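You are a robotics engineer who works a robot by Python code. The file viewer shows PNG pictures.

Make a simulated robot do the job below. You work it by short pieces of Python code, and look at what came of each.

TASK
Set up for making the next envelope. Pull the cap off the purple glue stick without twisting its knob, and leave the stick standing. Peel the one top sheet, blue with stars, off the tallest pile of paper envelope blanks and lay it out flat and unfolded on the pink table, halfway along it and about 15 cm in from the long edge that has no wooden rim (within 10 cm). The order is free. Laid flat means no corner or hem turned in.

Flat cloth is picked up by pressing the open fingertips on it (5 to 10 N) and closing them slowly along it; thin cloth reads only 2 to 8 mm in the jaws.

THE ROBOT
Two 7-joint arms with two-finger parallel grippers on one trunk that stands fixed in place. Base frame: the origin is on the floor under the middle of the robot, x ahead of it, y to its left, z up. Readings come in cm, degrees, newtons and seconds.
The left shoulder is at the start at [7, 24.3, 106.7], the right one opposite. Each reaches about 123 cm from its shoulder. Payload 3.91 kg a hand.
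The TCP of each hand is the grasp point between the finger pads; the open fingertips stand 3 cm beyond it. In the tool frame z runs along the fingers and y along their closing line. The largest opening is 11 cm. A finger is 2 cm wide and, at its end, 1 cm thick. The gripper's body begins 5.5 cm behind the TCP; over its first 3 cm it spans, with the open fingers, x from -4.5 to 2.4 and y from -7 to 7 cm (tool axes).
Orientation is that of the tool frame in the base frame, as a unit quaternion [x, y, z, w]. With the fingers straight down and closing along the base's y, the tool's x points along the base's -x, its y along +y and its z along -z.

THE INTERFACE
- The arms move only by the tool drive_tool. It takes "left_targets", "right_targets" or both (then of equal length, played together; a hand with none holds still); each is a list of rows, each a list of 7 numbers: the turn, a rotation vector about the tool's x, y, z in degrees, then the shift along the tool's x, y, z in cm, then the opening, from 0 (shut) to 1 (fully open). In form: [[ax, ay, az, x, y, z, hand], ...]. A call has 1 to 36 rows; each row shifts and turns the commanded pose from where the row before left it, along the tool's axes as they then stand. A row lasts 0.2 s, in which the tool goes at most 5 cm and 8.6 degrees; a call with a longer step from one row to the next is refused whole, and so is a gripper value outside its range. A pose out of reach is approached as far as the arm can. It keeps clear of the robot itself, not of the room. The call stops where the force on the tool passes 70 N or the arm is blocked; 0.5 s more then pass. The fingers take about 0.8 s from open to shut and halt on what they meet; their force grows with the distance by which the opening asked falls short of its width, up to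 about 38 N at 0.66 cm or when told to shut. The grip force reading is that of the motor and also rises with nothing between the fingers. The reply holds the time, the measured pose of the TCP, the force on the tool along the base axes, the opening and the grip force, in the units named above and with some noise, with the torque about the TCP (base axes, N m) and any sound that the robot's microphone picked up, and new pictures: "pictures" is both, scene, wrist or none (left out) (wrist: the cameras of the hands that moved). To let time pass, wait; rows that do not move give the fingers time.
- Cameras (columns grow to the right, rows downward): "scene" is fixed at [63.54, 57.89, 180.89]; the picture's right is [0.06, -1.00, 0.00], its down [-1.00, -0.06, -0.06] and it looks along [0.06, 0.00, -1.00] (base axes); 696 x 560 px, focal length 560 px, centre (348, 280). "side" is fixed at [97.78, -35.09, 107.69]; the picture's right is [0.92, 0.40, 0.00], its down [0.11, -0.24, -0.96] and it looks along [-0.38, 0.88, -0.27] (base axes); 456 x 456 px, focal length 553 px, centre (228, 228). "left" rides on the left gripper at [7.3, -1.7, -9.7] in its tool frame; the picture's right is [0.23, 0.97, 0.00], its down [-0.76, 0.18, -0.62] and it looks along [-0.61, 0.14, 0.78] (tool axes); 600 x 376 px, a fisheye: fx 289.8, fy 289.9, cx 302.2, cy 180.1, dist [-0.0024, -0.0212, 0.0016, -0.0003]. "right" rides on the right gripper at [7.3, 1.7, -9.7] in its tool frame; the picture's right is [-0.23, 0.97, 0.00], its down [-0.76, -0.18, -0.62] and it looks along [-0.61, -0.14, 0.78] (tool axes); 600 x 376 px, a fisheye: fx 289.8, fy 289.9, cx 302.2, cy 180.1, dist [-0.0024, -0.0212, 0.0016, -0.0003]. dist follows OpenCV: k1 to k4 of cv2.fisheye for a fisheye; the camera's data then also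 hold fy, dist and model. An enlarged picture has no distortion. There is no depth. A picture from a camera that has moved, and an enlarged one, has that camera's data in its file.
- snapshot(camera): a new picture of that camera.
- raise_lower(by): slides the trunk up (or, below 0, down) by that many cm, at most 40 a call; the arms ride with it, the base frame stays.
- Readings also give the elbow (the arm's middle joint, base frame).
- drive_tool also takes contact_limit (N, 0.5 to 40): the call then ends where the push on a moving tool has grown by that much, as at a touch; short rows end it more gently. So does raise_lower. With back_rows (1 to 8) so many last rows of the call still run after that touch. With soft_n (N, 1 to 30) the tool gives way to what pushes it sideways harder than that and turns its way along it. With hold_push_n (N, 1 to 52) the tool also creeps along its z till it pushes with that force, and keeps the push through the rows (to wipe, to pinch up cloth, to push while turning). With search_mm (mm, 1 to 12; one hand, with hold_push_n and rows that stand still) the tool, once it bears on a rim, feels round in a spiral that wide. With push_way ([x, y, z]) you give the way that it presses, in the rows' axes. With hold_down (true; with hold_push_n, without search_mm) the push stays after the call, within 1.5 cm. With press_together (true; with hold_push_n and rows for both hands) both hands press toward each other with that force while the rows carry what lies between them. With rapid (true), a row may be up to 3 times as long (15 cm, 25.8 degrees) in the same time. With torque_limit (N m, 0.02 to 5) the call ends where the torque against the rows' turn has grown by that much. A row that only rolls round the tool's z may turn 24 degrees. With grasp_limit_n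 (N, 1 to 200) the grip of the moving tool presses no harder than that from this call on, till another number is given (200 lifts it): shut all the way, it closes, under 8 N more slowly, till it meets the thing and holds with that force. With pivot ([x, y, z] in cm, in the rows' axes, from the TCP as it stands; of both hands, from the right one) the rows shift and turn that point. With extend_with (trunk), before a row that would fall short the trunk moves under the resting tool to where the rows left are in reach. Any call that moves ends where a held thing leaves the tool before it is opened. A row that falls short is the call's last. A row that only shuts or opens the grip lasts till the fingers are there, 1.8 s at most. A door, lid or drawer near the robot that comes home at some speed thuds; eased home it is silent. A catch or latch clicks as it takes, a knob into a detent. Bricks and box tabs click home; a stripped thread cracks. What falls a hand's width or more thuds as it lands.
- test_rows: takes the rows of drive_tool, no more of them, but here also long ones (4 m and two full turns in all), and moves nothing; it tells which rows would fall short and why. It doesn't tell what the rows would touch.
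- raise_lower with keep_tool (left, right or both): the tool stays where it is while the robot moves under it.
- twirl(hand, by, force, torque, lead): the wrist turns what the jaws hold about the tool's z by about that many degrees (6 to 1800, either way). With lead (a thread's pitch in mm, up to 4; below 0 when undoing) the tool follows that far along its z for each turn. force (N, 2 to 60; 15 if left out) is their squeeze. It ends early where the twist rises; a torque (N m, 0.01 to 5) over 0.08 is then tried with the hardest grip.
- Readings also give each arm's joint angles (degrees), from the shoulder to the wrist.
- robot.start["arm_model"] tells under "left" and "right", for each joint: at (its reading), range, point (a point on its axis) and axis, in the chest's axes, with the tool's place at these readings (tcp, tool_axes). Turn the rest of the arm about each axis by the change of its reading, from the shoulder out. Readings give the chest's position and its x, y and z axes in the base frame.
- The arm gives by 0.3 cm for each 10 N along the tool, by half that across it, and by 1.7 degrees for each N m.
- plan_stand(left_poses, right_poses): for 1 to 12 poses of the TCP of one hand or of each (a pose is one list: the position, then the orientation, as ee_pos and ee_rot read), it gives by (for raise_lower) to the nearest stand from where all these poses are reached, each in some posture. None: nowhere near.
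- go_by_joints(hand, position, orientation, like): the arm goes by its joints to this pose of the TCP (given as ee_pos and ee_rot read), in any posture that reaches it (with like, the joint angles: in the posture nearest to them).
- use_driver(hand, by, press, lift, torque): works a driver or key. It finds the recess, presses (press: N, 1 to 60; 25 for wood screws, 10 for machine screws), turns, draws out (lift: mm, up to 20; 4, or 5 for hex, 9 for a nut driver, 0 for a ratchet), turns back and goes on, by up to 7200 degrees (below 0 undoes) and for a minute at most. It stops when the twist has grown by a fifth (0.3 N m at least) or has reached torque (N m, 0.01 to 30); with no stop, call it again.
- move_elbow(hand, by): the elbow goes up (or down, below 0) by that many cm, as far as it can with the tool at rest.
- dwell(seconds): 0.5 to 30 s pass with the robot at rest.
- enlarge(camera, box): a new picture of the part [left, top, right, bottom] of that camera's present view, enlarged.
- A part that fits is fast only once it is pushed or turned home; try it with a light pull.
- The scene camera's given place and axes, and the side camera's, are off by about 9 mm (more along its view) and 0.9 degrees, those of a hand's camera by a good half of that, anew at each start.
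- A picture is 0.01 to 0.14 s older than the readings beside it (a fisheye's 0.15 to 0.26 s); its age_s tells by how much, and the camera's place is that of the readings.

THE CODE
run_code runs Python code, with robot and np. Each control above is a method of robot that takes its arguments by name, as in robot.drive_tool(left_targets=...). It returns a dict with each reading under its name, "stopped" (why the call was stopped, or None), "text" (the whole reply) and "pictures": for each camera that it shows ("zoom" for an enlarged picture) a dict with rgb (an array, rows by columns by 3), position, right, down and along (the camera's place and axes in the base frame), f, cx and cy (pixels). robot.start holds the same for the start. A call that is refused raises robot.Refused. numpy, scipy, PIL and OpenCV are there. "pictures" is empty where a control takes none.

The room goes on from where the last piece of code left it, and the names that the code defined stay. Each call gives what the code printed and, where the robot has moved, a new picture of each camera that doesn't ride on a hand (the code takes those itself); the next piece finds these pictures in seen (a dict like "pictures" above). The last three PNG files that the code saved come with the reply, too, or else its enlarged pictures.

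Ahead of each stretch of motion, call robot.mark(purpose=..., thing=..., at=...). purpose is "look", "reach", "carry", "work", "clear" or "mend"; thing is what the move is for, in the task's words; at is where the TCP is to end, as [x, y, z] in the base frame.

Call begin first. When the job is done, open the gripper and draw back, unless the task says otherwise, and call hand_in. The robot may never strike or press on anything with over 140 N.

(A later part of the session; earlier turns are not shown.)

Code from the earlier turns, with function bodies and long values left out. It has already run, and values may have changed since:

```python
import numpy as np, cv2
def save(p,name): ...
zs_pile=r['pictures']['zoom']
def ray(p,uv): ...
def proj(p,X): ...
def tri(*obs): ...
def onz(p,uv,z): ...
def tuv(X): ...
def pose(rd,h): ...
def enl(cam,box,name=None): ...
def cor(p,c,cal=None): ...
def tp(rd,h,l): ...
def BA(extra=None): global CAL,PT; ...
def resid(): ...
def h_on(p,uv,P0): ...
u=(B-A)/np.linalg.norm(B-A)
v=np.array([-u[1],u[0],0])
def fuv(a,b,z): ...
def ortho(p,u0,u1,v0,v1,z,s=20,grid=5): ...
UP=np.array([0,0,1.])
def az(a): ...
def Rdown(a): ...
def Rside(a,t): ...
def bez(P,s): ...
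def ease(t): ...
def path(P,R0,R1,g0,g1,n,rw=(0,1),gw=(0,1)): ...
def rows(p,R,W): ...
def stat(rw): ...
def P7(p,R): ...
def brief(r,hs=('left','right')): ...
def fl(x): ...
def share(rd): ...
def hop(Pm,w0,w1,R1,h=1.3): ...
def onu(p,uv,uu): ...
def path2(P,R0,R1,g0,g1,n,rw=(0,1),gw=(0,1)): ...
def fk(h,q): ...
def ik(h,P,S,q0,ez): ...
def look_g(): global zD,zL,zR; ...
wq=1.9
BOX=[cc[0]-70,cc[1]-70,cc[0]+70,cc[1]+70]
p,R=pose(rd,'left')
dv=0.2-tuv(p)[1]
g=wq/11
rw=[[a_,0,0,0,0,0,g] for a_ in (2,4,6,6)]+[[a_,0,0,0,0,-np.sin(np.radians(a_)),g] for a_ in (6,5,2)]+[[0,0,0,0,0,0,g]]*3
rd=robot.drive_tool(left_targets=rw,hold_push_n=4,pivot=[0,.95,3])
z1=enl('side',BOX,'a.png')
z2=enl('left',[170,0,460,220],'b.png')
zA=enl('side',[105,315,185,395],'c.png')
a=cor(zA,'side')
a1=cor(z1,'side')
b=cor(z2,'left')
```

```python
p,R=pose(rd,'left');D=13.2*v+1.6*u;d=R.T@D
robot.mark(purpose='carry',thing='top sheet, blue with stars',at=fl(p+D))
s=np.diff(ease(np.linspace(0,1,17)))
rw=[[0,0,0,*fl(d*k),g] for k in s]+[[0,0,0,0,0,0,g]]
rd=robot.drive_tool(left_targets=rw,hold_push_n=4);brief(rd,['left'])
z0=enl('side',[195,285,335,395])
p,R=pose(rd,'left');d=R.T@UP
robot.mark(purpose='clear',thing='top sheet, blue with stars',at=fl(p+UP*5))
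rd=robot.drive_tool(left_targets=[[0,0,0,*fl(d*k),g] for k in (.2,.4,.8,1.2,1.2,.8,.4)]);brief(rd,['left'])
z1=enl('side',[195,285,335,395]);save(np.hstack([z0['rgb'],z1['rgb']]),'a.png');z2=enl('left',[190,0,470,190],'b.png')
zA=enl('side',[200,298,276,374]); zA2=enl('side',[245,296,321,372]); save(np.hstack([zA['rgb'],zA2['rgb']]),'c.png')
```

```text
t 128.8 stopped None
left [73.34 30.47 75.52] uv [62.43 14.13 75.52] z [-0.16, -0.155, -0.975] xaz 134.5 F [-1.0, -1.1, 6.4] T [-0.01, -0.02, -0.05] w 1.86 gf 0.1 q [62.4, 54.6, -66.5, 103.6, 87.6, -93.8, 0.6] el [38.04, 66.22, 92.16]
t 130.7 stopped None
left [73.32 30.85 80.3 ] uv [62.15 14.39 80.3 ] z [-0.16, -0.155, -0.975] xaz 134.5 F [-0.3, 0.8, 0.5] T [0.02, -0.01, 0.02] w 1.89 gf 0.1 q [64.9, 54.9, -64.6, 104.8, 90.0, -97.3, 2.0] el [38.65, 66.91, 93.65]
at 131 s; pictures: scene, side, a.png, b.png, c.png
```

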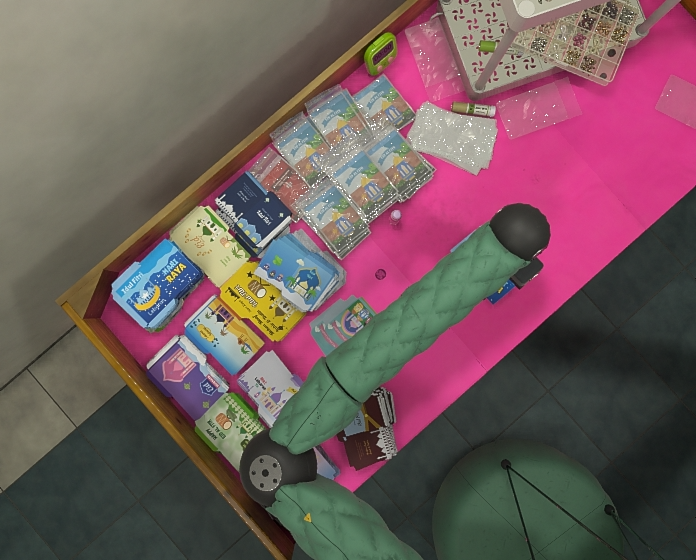

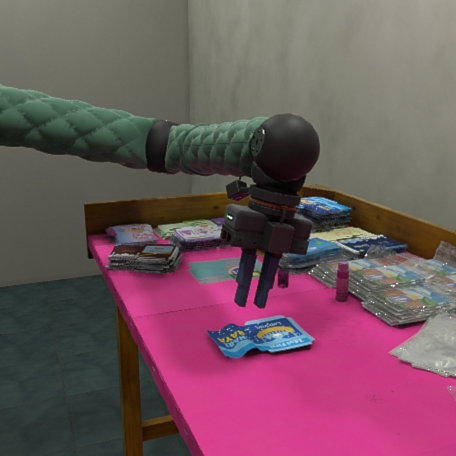

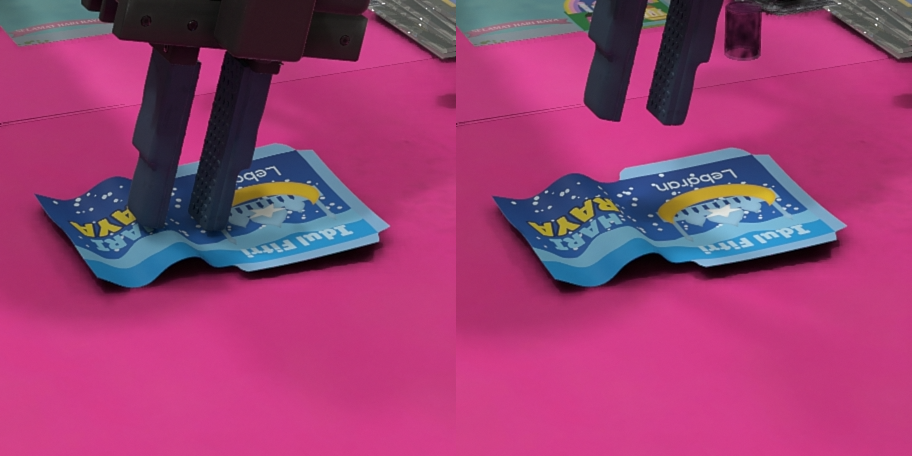

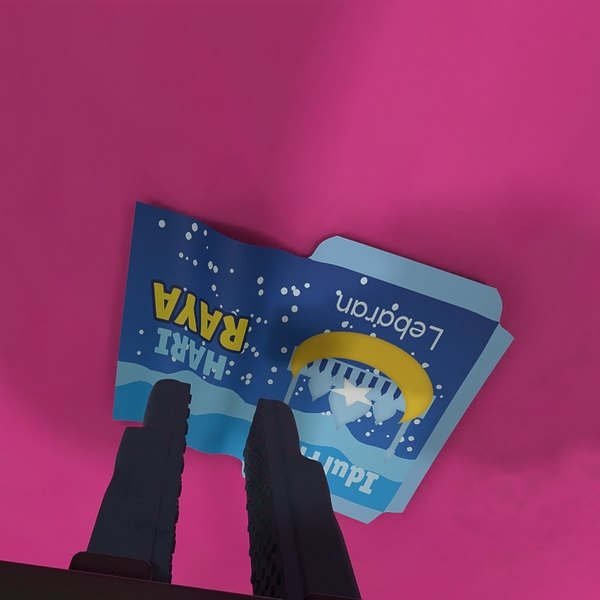

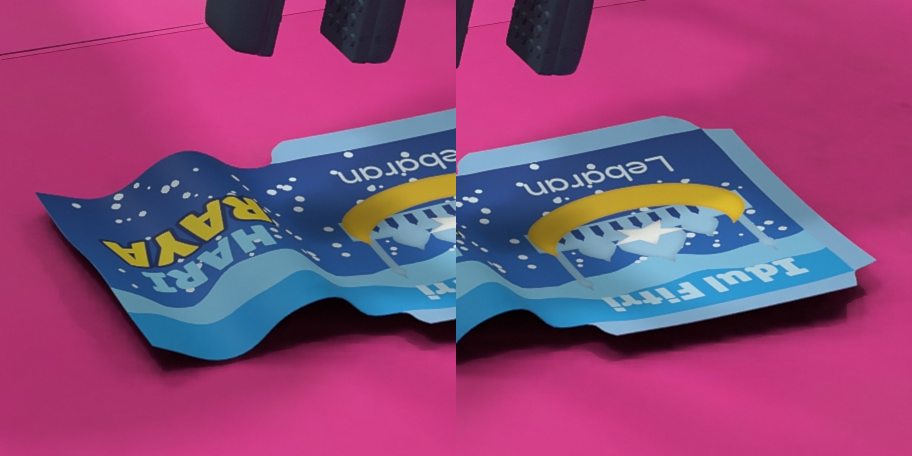

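```python
a=cor(zA,'side');a2=cor(zA2,'side');b=cor(z2,'left');M={}
for n,o in dict(cornerL=[(a,(35,192)),(b,(135,201))],cornerR=[(a,(152,346)),(b,(113,420))],dot=[(a,(77,204)),(b,(162,224))],Abase=[(a,(101,241)),(b,(153,284))],dot3=[(a,(136,287)),(b,(140,354))],dotR=[(a,(193,284)),(b,(180,361))],two=[(a,(175,183)),(b,(218,272))],dotC=[(a,(194,196)),(b,(221,288))],
  d4=[(a,(298,199)),(b,(295,305))],d5=[(a,(297,209)),(b,(291,320))],three=[(a,(310,252)),(b,(257,376))],flapR=[(a2,(159,336)),(b,(241,480))],flapL=[(a,(282,142)),(b,(333,236))],
  star=[(a2,(187,236)),(b,(353,394))],endL=[(a2,(277,129)),(b,(514,336))],endR=[(a2,(421,259)),(b,(402,513))],flapL2=[(a2,(211,116)),(b,(496,288))],flapR2=[(a2,(401,286)),(b,(368,523))]).items():
    X,e=tri(*o);M[n]=tuv(X);print(n,tuv(X),e)
for uv in [(152,346),(185,355),(220,360),(255,343),(285,317),(310,302),(337,298),(370,315),(405,313)]: print('near',onu(a,uv,66.6))
for uv in [(35,192),(70,197),(105,198),(135,182),(160,161),(188,151),(215,158),(240,167),(270,163)]: print('far',onu(a,uv,58.3))
print('centre',np.mean([M[k] for k in('cornerL','cornerR','endL','endR')],axis=0))
```

```text
cornerL [58.24  8.69 72.61] [0.02, 0.02]
cornerR [66.53  8.54 72.73] [0.02, 0.02]
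dot [58.72  9.59 72.36] [0.01, 0.01]
Abase [60.7   9.5  72.32] [0.01, 0.01]
dot3 [63.38  9.35 72.47] [0.0, 0.0]
dotR [63.27 10.85 72.21] [0.07, 0.07]
two [59.54 11.83 72.88] [0.04, 0.04]
dotC [60.07 12.06 72.74] [0.01, 0.01]
d4 [60.07 14.7  72.2 ] [0.05, 0.05]
d5 [60.56 14.6  72.19] [0.08, 0.08]
three [62.9  13.94 72.29] [0.1, 0.1]
flapR [67.63 14.59 72.65] [0.01, 0.01]
flapL [57.69 15.26 72.56] [0.08, 0.08]
star [62.58 17.75 72.16] [0.01, 0.01]
endL [59.01 21.87 72.66] [0.12, 0.12]
endR [66.75 21.56 72.78] [0.08, 0.08]
flapL2 [57.83 20.59 72.73] [0.13, 0.13]
flapR2 [67.76 20.48 72.79] [0.07, 0.07]
near [66.6   8.5  72.78]
near [66.6   9.26 72.42]
near [66.6  10.08 72.14]
near [66.6  10.9  72.39]
near [66.6  11.61 72.88]
near [66.6  12.2  73.13]
near [66.6  12.85 73.1 ]
near [66.6  13.66 72.54]
near [66.6  14.51 72.42]
far [58.3   8.69 72.63]
far [58.3   9.57 72.35]
far [58.3  10.46 72.17]
far [58.3  11.24 72.45]
far [58.3  11.88 72.9 ]
far [58.3  12.61 73.04]
far [58.3  13.31 72.73]
far [58.3  13.97 72.38]
far [58.3  14.77 72.35]
centre [62.63 15.17 72.7 ]
at 131 s; pictures: none, as the robot has not moved
```

```python
p,R=pose(rd,'left');Pe=np.array([58,52,100.])
robot.mark(purpose='clear',thing='top sheet, blue with stars',at=fl(Pe))
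W=path([p,p+UP*12,Pe],R,Rdown(150),g,1,15,rw=(.1,.9),gw=(.1,.6))
rw=rows(p,R,W);t=robot.test_rows(left_targets=rw)['text'];print(stat(rw),t)
if t.startswith('every row'):
    rd=robot.drive_tool(left_targets=rw);brief(rd)
z1=enl('side',[190,185,380,375],'a.png');z2=enl('scene',[355,185,545,325],'b.png')
z3=enl('scene',[90,210,230,350]);save(np.hstack([zs_pile['rgb'],z3['rgb']]),'c.png')
```

```text
(15, np.float64(2.6), np.float64(3.6)) every row is in reach
t 134.0 stopped None
left [58.12 51.79 99.96] uv [36.58 18.37 99.96] z [0.001, -0.002, -1.0] xaz 149.9 F [-0.3, -0.6, -0.1] T [-0.01, -0.02, -0.01] w 10.98 gf 0.2 q [71.1, 83.2, -54.4, 120.0, 96.4, -105.3, 6.8] el [16.74, 77.69, 105.55]
right [ 58.1   -9.98 100.82] uv [ 80.39 -25.19 100.82] z [0.252, 0.436, -0.864] xaz 60.2 F [-0.3, 0.1, -0.3] T [-0.06, -0.01, 0.03] w 11.01 gf 0.1 q [64.7, 44.8, -45.3, 134.6, -97.1, 92.8, 20.4] el [44.56, -60.26, 91.65]
at 134 s; pictures: scene, side, a.png, b.png, c.png
```

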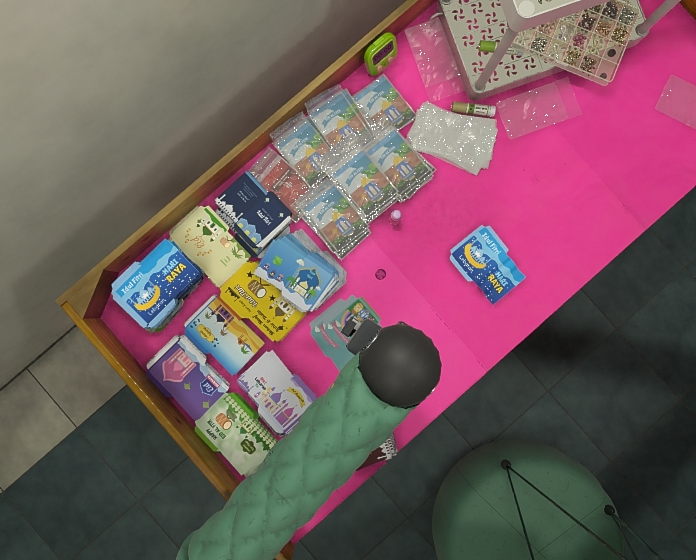

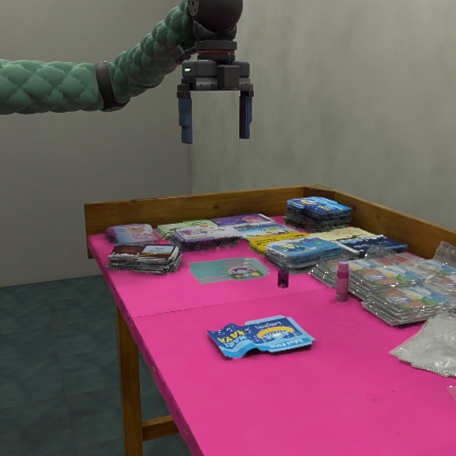

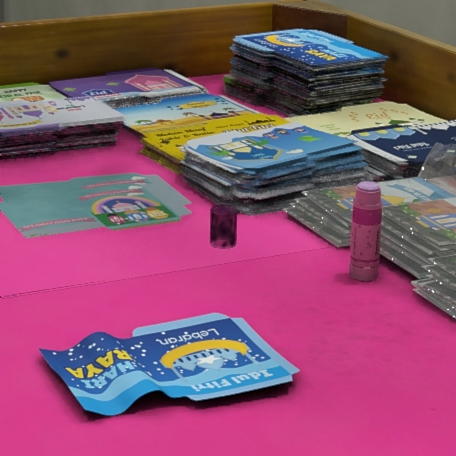

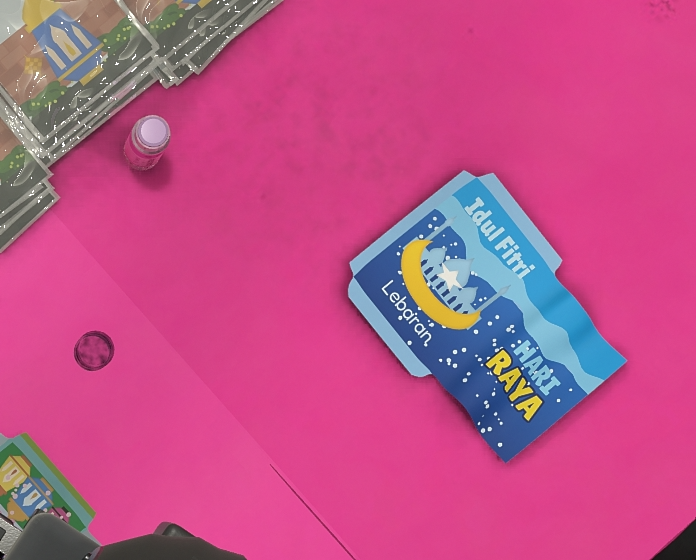

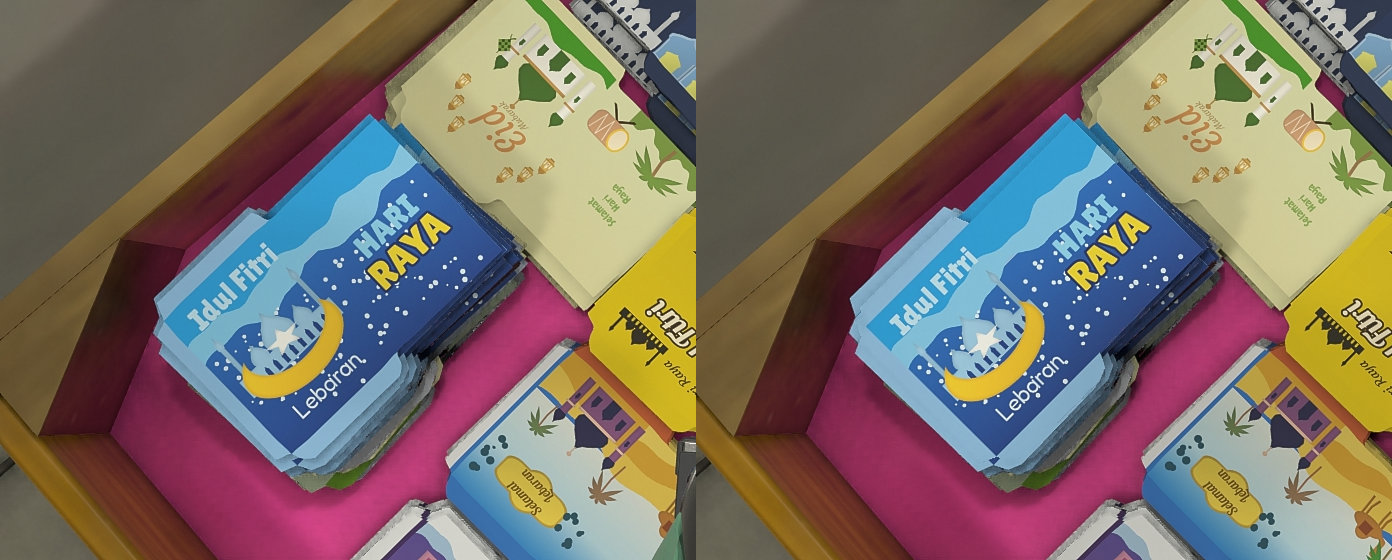

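Request:
hand_in()

```text
Handed in.
```

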